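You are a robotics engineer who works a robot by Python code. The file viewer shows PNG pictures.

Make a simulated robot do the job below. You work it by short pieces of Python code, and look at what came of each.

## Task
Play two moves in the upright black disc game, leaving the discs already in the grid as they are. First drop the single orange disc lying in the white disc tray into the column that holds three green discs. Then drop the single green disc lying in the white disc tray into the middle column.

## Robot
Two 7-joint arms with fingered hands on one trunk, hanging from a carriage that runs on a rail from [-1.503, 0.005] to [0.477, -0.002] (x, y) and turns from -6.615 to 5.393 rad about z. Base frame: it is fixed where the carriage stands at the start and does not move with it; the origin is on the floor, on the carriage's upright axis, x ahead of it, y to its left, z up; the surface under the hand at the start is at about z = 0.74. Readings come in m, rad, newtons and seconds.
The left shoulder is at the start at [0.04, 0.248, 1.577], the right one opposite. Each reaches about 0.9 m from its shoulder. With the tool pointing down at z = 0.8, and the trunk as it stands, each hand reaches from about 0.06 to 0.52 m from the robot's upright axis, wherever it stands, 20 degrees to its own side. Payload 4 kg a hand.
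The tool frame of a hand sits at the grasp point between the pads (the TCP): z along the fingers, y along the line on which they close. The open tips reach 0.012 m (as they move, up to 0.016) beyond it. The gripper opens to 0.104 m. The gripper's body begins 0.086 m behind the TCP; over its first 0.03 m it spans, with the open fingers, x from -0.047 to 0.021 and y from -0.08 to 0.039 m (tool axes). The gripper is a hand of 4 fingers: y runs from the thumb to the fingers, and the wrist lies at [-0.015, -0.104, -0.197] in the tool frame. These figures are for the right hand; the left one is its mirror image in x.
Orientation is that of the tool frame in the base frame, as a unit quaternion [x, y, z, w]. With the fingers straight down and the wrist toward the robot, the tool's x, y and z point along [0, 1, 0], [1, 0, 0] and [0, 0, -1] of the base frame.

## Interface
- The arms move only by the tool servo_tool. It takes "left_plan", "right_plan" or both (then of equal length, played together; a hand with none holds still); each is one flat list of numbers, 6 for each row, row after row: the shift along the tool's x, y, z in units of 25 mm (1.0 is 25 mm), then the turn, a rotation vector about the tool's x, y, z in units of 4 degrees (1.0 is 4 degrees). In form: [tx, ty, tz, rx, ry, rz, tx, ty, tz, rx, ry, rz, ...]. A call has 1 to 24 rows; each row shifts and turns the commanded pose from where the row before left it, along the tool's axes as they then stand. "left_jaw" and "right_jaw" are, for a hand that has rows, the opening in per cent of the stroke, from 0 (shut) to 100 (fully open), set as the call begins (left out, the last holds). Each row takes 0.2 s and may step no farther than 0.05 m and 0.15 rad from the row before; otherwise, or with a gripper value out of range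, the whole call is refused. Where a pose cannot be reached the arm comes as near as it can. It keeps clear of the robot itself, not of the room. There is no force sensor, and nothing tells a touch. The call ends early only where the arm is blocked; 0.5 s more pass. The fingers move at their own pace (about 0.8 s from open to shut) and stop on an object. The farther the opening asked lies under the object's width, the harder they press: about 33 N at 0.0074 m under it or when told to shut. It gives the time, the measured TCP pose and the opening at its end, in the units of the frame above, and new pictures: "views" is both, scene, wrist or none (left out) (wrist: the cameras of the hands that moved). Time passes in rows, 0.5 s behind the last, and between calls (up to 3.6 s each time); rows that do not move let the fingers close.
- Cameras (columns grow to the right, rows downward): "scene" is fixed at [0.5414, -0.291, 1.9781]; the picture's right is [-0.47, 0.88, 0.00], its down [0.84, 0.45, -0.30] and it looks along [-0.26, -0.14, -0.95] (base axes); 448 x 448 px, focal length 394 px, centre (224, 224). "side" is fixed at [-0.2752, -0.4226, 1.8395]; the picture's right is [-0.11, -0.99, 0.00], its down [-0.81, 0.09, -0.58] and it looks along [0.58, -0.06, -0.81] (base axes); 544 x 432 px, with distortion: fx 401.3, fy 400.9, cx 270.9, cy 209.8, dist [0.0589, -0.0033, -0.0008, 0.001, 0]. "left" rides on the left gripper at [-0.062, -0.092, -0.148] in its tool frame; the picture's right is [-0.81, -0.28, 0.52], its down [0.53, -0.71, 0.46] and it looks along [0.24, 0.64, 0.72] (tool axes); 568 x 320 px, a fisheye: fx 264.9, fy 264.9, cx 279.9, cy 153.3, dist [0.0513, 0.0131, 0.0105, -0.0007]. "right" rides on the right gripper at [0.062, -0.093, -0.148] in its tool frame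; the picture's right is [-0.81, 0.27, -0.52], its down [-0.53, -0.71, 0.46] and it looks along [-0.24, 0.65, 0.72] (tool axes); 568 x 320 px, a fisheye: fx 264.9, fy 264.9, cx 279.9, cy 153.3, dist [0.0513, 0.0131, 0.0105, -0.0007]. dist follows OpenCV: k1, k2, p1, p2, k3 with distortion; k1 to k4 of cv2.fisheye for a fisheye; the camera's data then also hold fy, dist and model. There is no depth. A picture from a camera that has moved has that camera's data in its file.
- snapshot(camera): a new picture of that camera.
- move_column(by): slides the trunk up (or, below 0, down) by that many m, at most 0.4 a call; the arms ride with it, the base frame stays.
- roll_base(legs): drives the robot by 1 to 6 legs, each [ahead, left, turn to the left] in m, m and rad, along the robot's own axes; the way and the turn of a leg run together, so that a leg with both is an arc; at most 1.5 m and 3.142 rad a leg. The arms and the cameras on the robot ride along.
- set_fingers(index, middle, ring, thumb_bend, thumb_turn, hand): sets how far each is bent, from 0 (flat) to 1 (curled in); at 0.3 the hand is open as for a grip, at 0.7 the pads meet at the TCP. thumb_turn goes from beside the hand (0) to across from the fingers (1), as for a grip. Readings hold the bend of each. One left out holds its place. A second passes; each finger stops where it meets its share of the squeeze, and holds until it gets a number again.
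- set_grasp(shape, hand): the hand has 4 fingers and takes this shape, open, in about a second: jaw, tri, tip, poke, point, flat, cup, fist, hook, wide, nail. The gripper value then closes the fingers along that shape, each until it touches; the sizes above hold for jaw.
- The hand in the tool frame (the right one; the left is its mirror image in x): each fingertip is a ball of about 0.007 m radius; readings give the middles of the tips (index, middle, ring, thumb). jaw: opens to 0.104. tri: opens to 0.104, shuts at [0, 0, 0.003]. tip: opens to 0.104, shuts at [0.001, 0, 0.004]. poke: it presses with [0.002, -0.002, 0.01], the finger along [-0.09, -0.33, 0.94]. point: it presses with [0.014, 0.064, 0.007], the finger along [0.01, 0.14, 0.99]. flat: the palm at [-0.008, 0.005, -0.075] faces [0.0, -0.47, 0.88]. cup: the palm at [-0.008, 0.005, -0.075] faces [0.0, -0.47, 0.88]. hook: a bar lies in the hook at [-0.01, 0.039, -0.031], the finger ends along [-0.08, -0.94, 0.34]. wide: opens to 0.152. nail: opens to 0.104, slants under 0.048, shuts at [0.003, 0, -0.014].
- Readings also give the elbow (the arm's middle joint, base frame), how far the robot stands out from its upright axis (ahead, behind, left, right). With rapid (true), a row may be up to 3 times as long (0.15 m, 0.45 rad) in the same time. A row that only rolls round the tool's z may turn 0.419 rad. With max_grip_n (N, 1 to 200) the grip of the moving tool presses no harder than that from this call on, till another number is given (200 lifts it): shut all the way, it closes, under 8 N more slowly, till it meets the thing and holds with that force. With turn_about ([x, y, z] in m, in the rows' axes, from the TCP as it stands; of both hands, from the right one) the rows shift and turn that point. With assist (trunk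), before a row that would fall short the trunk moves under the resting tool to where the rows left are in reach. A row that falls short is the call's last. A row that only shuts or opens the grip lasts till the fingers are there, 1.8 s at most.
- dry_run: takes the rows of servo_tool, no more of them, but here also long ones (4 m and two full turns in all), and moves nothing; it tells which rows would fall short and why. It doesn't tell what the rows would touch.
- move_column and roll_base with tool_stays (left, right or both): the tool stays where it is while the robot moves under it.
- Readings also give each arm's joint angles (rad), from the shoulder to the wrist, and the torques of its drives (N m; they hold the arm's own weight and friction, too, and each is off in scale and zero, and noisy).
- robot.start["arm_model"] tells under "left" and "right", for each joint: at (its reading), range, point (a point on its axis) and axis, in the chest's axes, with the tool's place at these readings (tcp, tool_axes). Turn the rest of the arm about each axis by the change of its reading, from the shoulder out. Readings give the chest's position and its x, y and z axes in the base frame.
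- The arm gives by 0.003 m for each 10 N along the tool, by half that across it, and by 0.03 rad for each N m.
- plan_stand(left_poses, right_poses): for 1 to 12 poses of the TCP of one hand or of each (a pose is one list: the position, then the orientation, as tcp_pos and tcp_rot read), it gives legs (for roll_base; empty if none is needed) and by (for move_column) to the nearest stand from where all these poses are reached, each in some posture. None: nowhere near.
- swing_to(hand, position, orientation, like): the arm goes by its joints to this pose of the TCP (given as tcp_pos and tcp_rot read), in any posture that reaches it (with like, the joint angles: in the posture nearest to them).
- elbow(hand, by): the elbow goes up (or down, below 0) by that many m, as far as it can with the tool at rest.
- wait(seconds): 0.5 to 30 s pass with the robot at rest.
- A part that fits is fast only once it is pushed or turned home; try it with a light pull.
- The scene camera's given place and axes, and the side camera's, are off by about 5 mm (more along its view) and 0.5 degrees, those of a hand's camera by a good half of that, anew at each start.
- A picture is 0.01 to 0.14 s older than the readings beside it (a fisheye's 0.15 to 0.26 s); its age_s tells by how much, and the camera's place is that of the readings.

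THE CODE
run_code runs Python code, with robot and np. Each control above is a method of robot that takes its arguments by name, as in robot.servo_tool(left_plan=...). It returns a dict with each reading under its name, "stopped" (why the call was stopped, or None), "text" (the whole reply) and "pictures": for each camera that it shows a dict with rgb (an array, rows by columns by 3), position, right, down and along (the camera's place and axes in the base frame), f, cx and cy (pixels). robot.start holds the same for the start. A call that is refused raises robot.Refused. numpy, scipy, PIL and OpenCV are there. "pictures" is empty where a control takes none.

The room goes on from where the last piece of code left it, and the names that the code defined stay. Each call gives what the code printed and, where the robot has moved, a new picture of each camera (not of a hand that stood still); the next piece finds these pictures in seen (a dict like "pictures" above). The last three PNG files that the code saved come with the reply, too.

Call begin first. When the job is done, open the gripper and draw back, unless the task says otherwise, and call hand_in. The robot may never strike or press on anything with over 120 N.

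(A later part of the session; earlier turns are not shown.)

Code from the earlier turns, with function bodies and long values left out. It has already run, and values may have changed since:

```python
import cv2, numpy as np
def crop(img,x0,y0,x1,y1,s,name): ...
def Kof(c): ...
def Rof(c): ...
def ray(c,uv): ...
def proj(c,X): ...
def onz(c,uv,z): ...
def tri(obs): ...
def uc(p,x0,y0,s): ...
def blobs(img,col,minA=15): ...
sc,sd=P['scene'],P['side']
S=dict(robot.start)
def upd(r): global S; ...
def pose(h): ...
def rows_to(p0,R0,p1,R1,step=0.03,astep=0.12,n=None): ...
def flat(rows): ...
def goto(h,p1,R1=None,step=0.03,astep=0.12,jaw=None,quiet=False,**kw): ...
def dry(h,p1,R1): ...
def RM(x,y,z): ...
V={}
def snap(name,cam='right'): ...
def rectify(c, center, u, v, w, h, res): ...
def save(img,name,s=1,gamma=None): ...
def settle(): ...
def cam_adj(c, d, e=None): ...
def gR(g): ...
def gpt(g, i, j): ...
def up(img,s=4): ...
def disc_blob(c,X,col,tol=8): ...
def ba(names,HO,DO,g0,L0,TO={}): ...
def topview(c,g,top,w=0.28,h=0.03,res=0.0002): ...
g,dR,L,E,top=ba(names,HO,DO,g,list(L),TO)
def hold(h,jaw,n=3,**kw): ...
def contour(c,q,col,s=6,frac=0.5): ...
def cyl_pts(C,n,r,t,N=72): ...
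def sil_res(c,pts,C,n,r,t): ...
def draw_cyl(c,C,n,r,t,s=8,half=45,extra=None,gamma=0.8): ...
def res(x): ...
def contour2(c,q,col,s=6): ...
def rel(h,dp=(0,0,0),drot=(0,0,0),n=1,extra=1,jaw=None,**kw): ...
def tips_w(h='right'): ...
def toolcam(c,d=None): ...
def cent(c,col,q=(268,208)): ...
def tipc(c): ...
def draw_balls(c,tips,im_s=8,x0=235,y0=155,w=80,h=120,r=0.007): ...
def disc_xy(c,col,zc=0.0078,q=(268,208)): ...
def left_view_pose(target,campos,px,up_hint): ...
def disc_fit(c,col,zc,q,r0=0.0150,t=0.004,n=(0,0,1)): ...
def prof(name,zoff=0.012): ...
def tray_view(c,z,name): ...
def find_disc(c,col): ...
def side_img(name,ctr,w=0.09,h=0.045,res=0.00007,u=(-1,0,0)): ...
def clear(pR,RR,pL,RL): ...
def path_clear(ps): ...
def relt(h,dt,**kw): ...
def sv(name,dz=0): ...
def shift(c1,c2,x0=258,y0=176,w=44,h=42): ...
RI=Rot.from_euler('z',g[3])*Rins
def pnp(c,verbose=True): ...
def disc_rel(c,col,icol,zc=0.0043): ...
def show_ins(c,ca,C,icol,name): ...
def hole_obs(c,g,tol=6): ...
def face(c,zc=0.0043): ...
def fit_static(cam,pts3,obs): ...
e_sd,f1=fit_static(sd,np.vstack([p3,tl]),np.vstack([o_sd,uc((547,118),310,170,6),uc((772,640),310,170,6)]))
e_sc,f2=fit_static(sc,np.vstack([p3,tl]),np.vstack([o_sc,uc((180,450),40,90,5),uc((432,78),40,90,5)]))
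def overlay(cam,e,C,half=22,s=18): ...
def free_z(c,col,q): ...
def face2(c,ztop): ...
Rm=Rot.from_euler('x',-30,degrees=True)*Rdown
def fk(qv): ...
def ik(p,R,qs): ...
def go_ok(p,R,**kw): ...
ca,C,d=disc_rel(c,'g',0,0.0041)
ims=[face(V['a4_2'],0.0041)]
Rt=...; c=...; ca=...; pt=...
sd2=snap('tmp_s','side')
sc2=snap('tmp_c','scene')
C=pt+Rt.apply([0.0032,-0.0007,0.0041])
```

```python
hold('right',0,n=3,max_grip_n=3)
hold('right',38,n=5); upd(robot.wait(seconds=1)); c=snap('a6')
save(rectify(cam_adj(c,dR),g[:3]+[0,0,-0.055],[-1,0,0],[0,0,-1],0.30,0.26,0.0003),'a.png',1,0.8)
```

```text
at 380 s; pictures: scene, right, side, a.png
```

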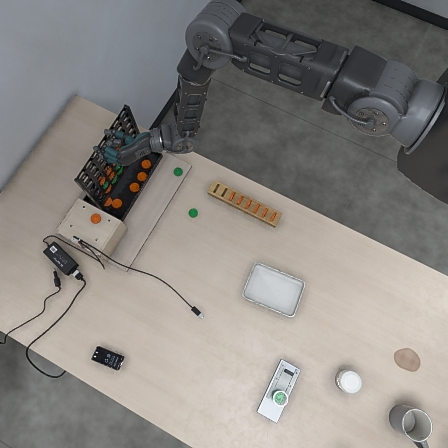

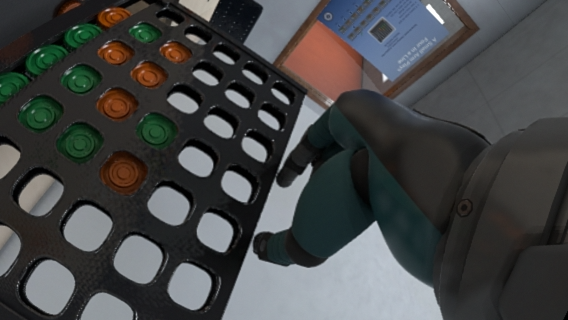

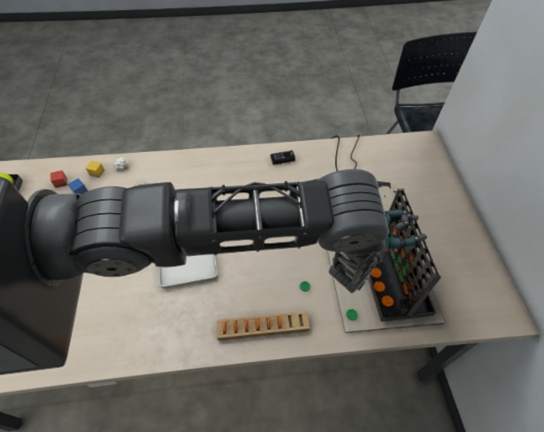

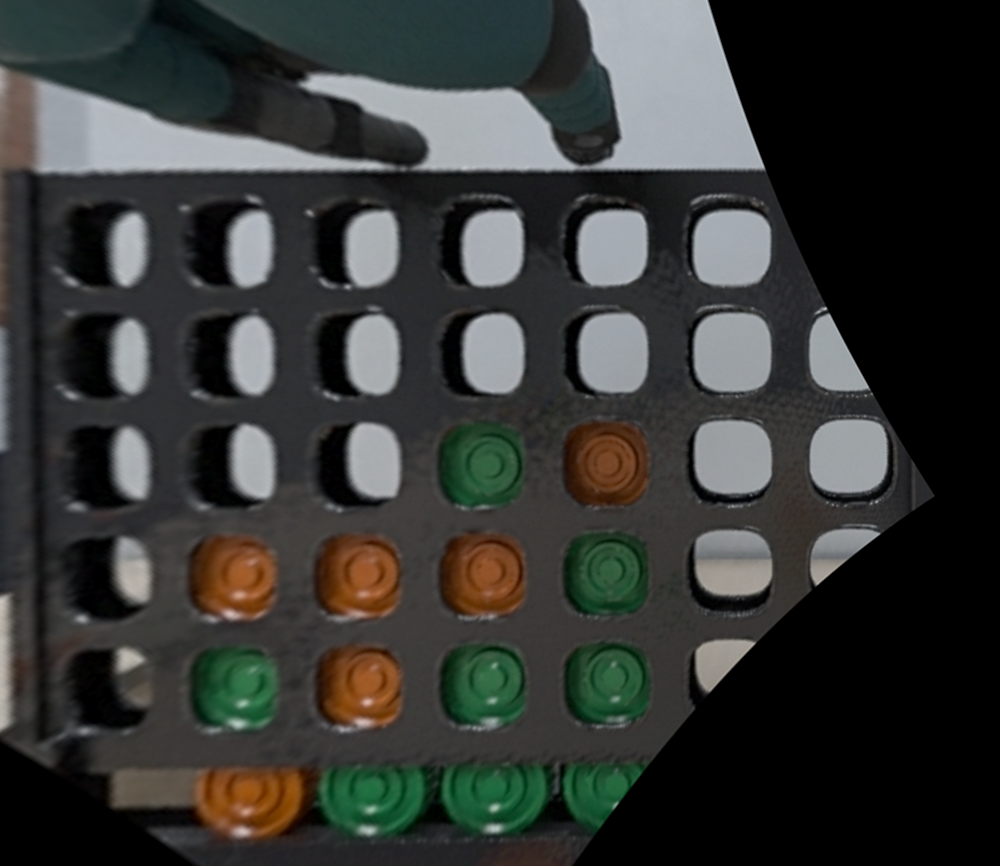

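```python
rel('right',(0,0,0.035),n=3)
goto('right',[0.21,-0.72,1.05],RI,step=0.02)
goto('right',[0.19,-0.70,1.00],RI,step=0.02); settle(); c=snap('f0')
save(np.hstack([rectify(cam_adj(V[k],dR),g[:3]+[0,0,-0.085],[-1,0,0],[0,0,-1],0.30,0.28,0.0004) for k in ('g2','f0')]),'a.png',1,0.8)
go_ok([0.30,-0.48,1.03],Rm)
upd(robot.set_grasp(shape='jaw',hand='right')); hold('right',100,n=2,max_grip_n=200)
upd(robot.set_grasp(shape='jaw',hand='left'))
upd(robot.move_column(by=0.15)); settle()
s1=snap('fs','scene'); s2=snap('fd','side')
save(np.hstack([sc['rgb'],s1['rgb']]),'b.png',2)
save(np.vstack([sd['rgb'][130:360],s2['rgb'][130:360]]),'c.png',2.5)
print(S['text'])
```

```text
at [ 0.2212 -0.8444  1.0473] moved [-1.2  0.1 35.2] gap 0.0392 tips [-0.0008, 0.0277, 0.0037] [0.0002, -0.0281, 0.0041] tq [3.84, 21.12, 2.55, -2.08, 0.06, -1.06, 0.13]
right at [ 0.2098 -0.7187  1.0496] err [-0.0002  0.0013 -0.0004] rot err deg [-0.12  0.34  0.2 ] gap 0.0392
right at [ 0.1926 -0.7008  0.9997] err [ 0.0026 -0.0008 -0.0003] rot err deg [-0.4  -0.41 -0.32] gap 0.0392
every row is in reach
right fingertips at the last pose, as now bent (base frame): [[0.325, -0.482, 1.027], [0.294, -0.465, 1.075], [0.291, -0.474, 1.091], [0.27, -0.482, 1.027]]
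right at [ 0.2983 -0.4812  1.0298] err [-0.0017 -0.0012 -0.0002] rot err deg [ 0.16 -0.11  0.2 ] gap 0.0392
t: 392.5
left_tcp_pos: [0.4407, 0.2215, 1.3017]
left_tcp_rot: [0.781, 0.09, 0.122, 0.605]
left_finger_gap: 0.1017
left_shape: jaw
left_bend: [0.31, 0.3, 0.3, 0.3, 0.97]
left_fingertips: [[-0.0062, 0.0578, 0.0031], [0.0114, 0.0591, 0.0039], [0.0269, 0.0602, -0.0007], [0.0004, -0.0601, 0.0019]]
left_joint angles: [1.037, 1.295, -1.71, 1.728, 0.538, 1.255, 0.56]
left_joint torques: [10.6, 5.31, 8.27, 2.61, 0.55, 0.9, -0.06]
left_elbow: [0.1358, 0.5524, 1.4576]
right_tcp_pos: [0.2988, -0.4818, 1.1787]
right_tcp_rot: [0.682, 0.684, -0.18, 0.183]
right_finger_gap: 0.0985
right_shape: jaw
right_bend: [0.31, 0.3, 0.3, 0.33, 0.97]
right_fingertips: [[0.0051, 0.058, 0.0031], [-0.0107, 0.0598, 0.0041], [-0.0266, 0.0587, 0.0004], [0.0005, -0.059, 0.0018]]
right_joint angles: [0.351, 1.963, -1.232, 2.513, 0.0, -0.981, 1.375]
right_joint torques: [5.24, 14.05, 4.06, 1.95, -0.48, -0.43, 0.14]
right_elbow: [0.0149, -0.5577, 1.6163]
trunk travel left (down, up): [-0.644, 0.119]
robot x, y, heading: [0.003, -0.0012, -0.003]
stands out: [0.475, 0.094, 0.619, 0.632]
chest position: [0.0003, 0.0003, 1.522]
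chest axes: [[1.0, 0.0, 0.0], [0.0, 1.0, 0.0], [0.0, 0.0, 1.0]]
at 392 s; pictures: scene, right, left, side, a.png, b.png, c.png
```

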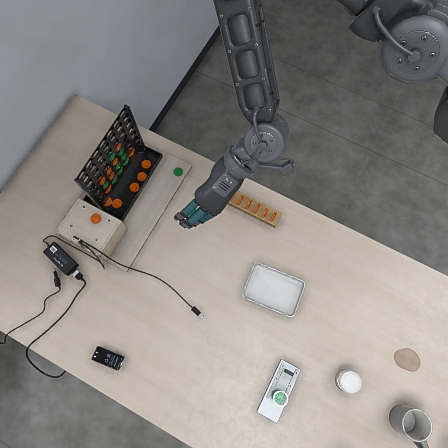

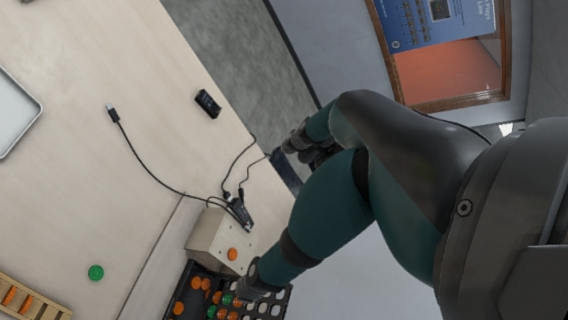

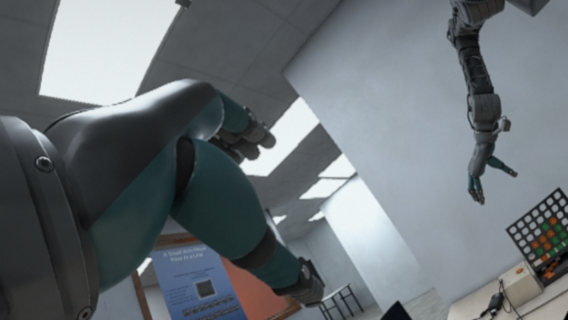

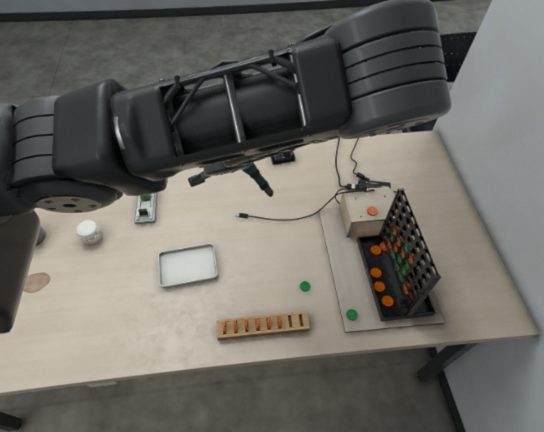

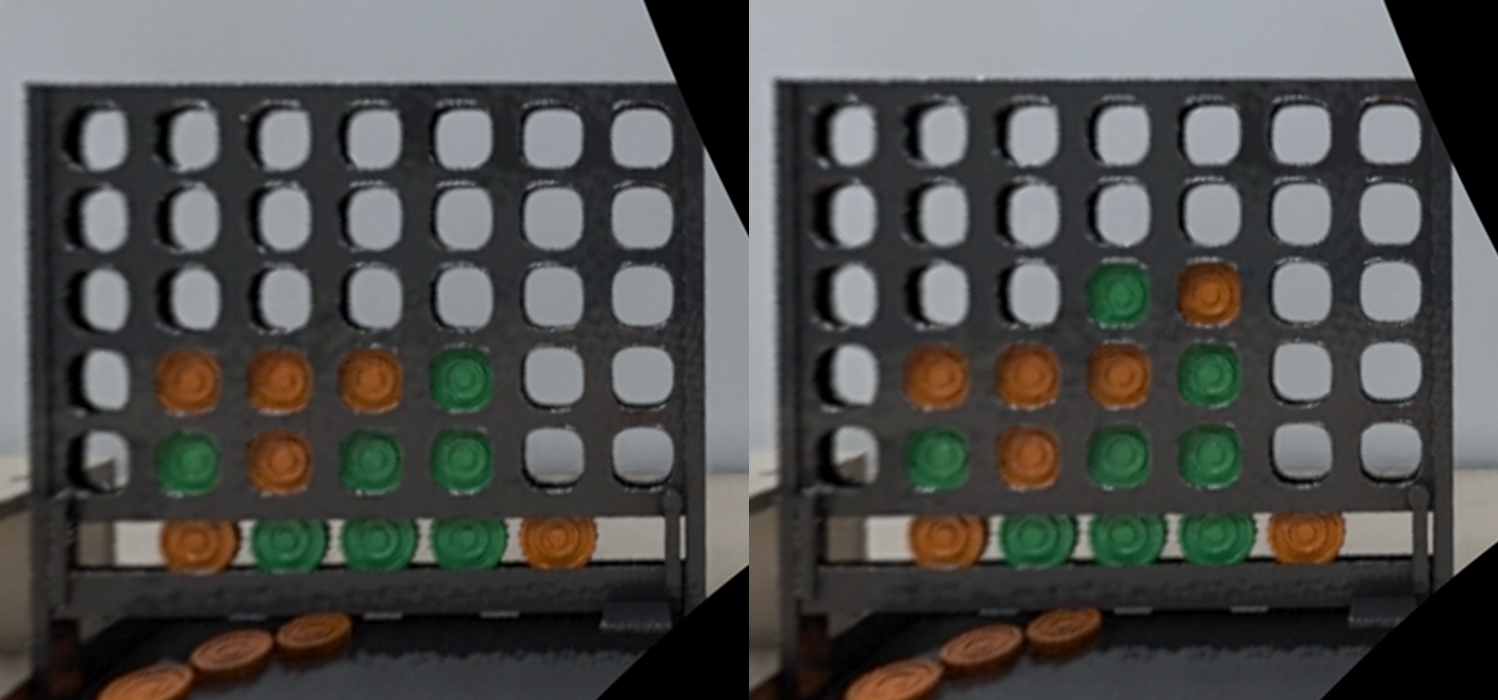

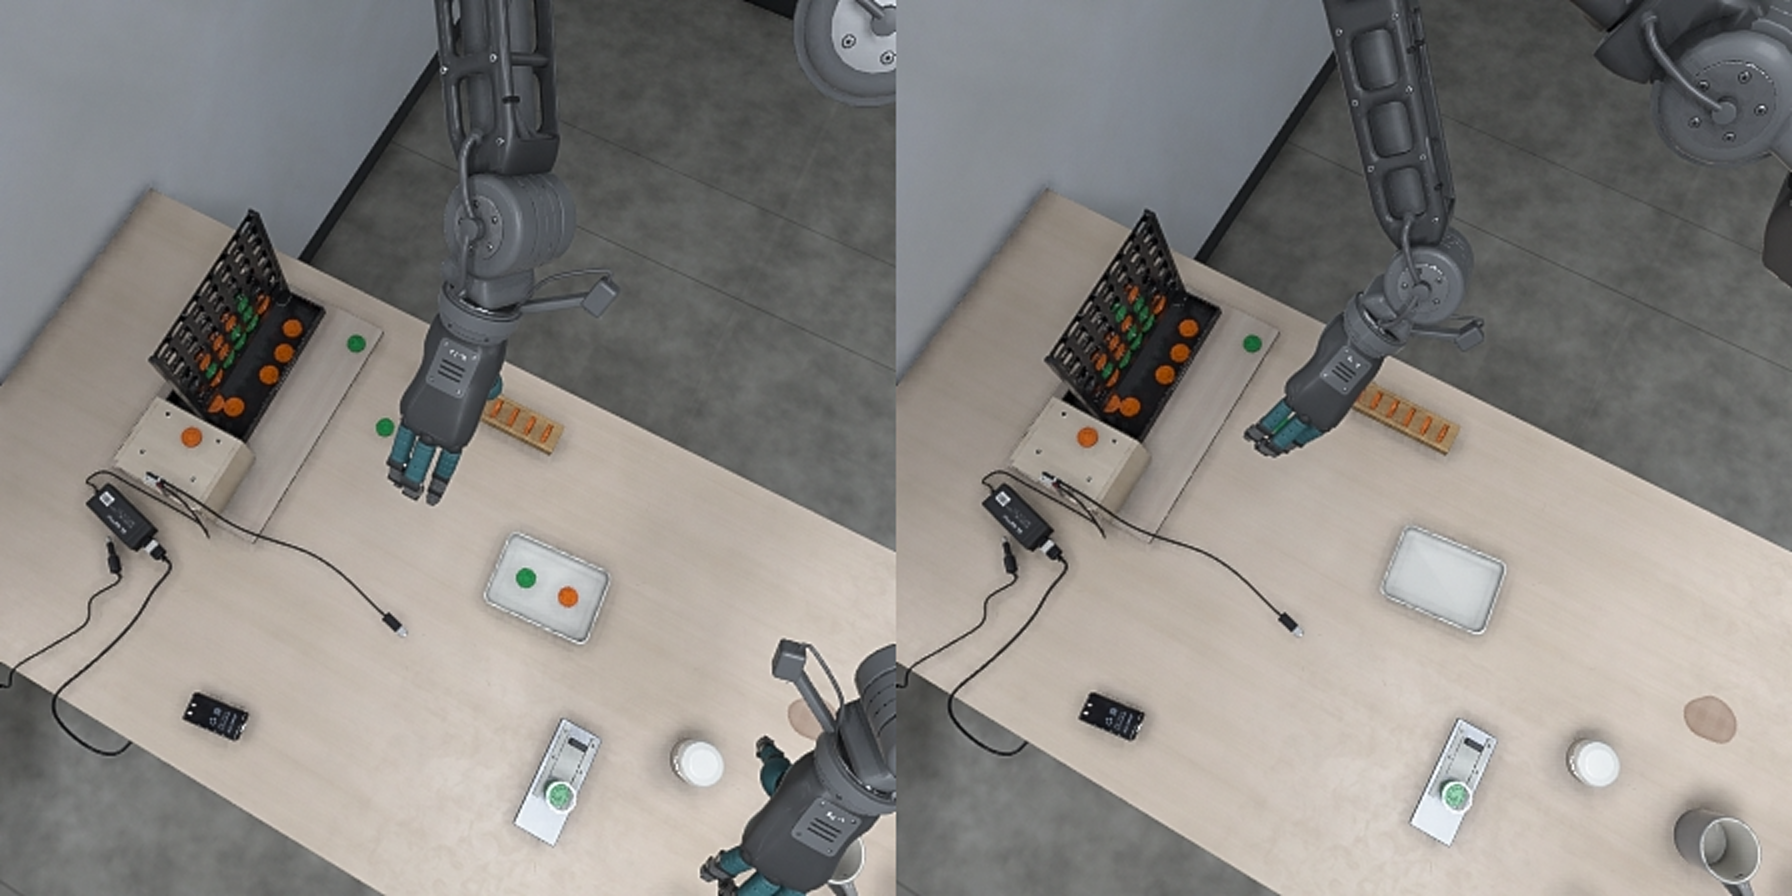

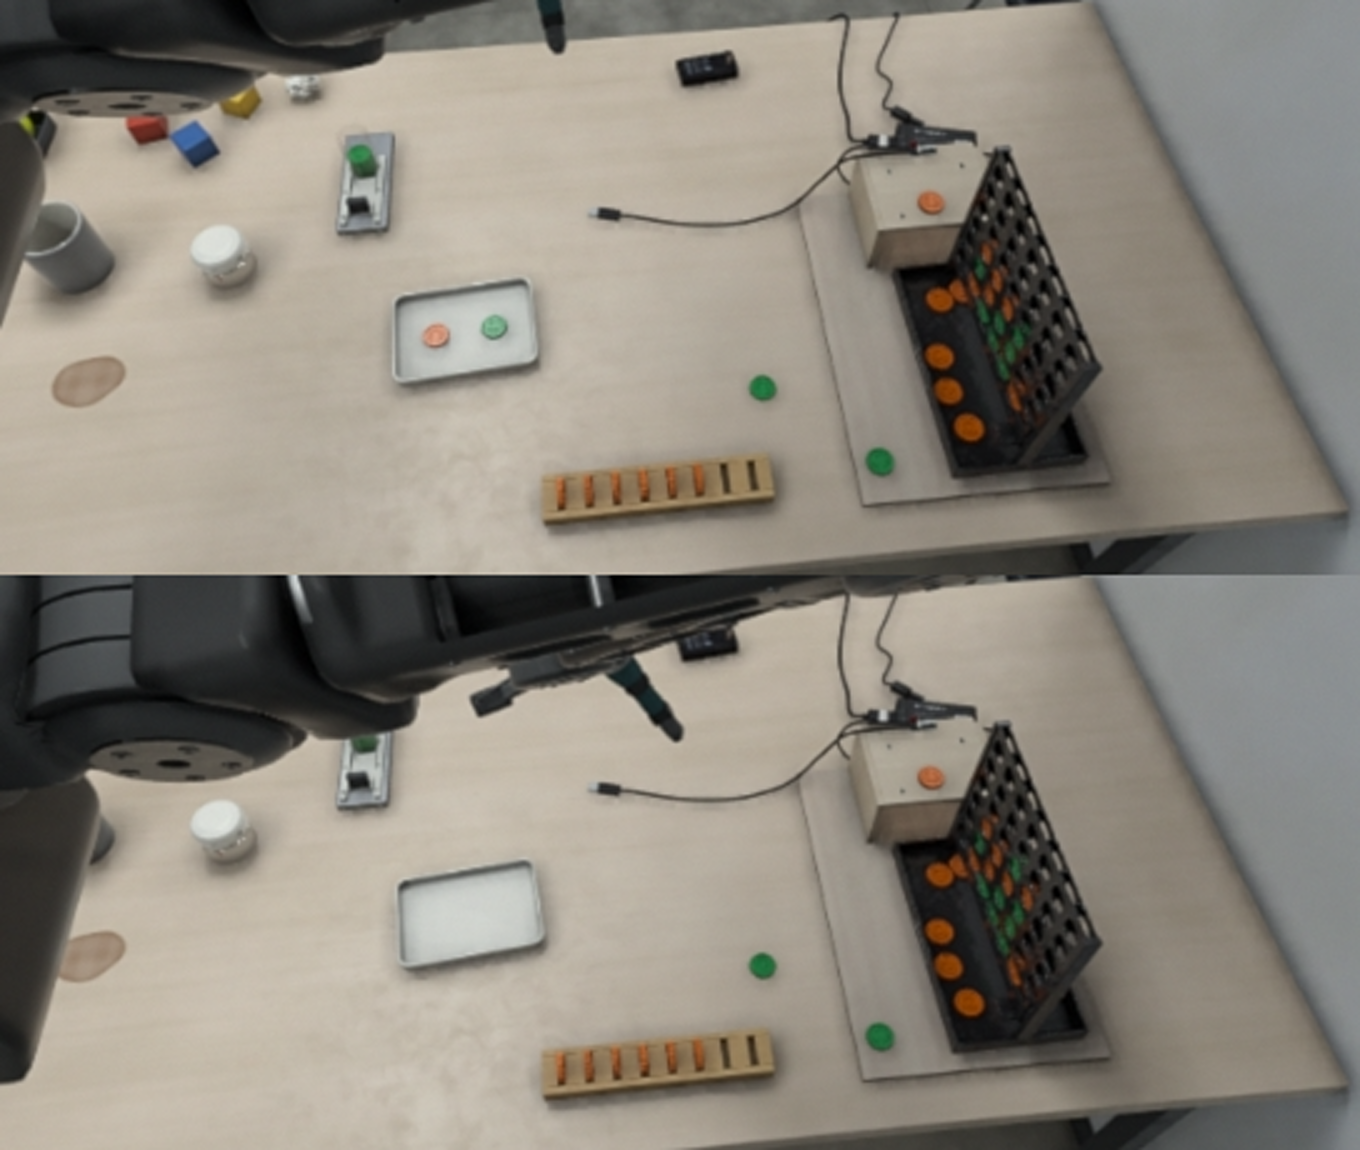

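Request:
hand_in()

```text
Handed in.
```

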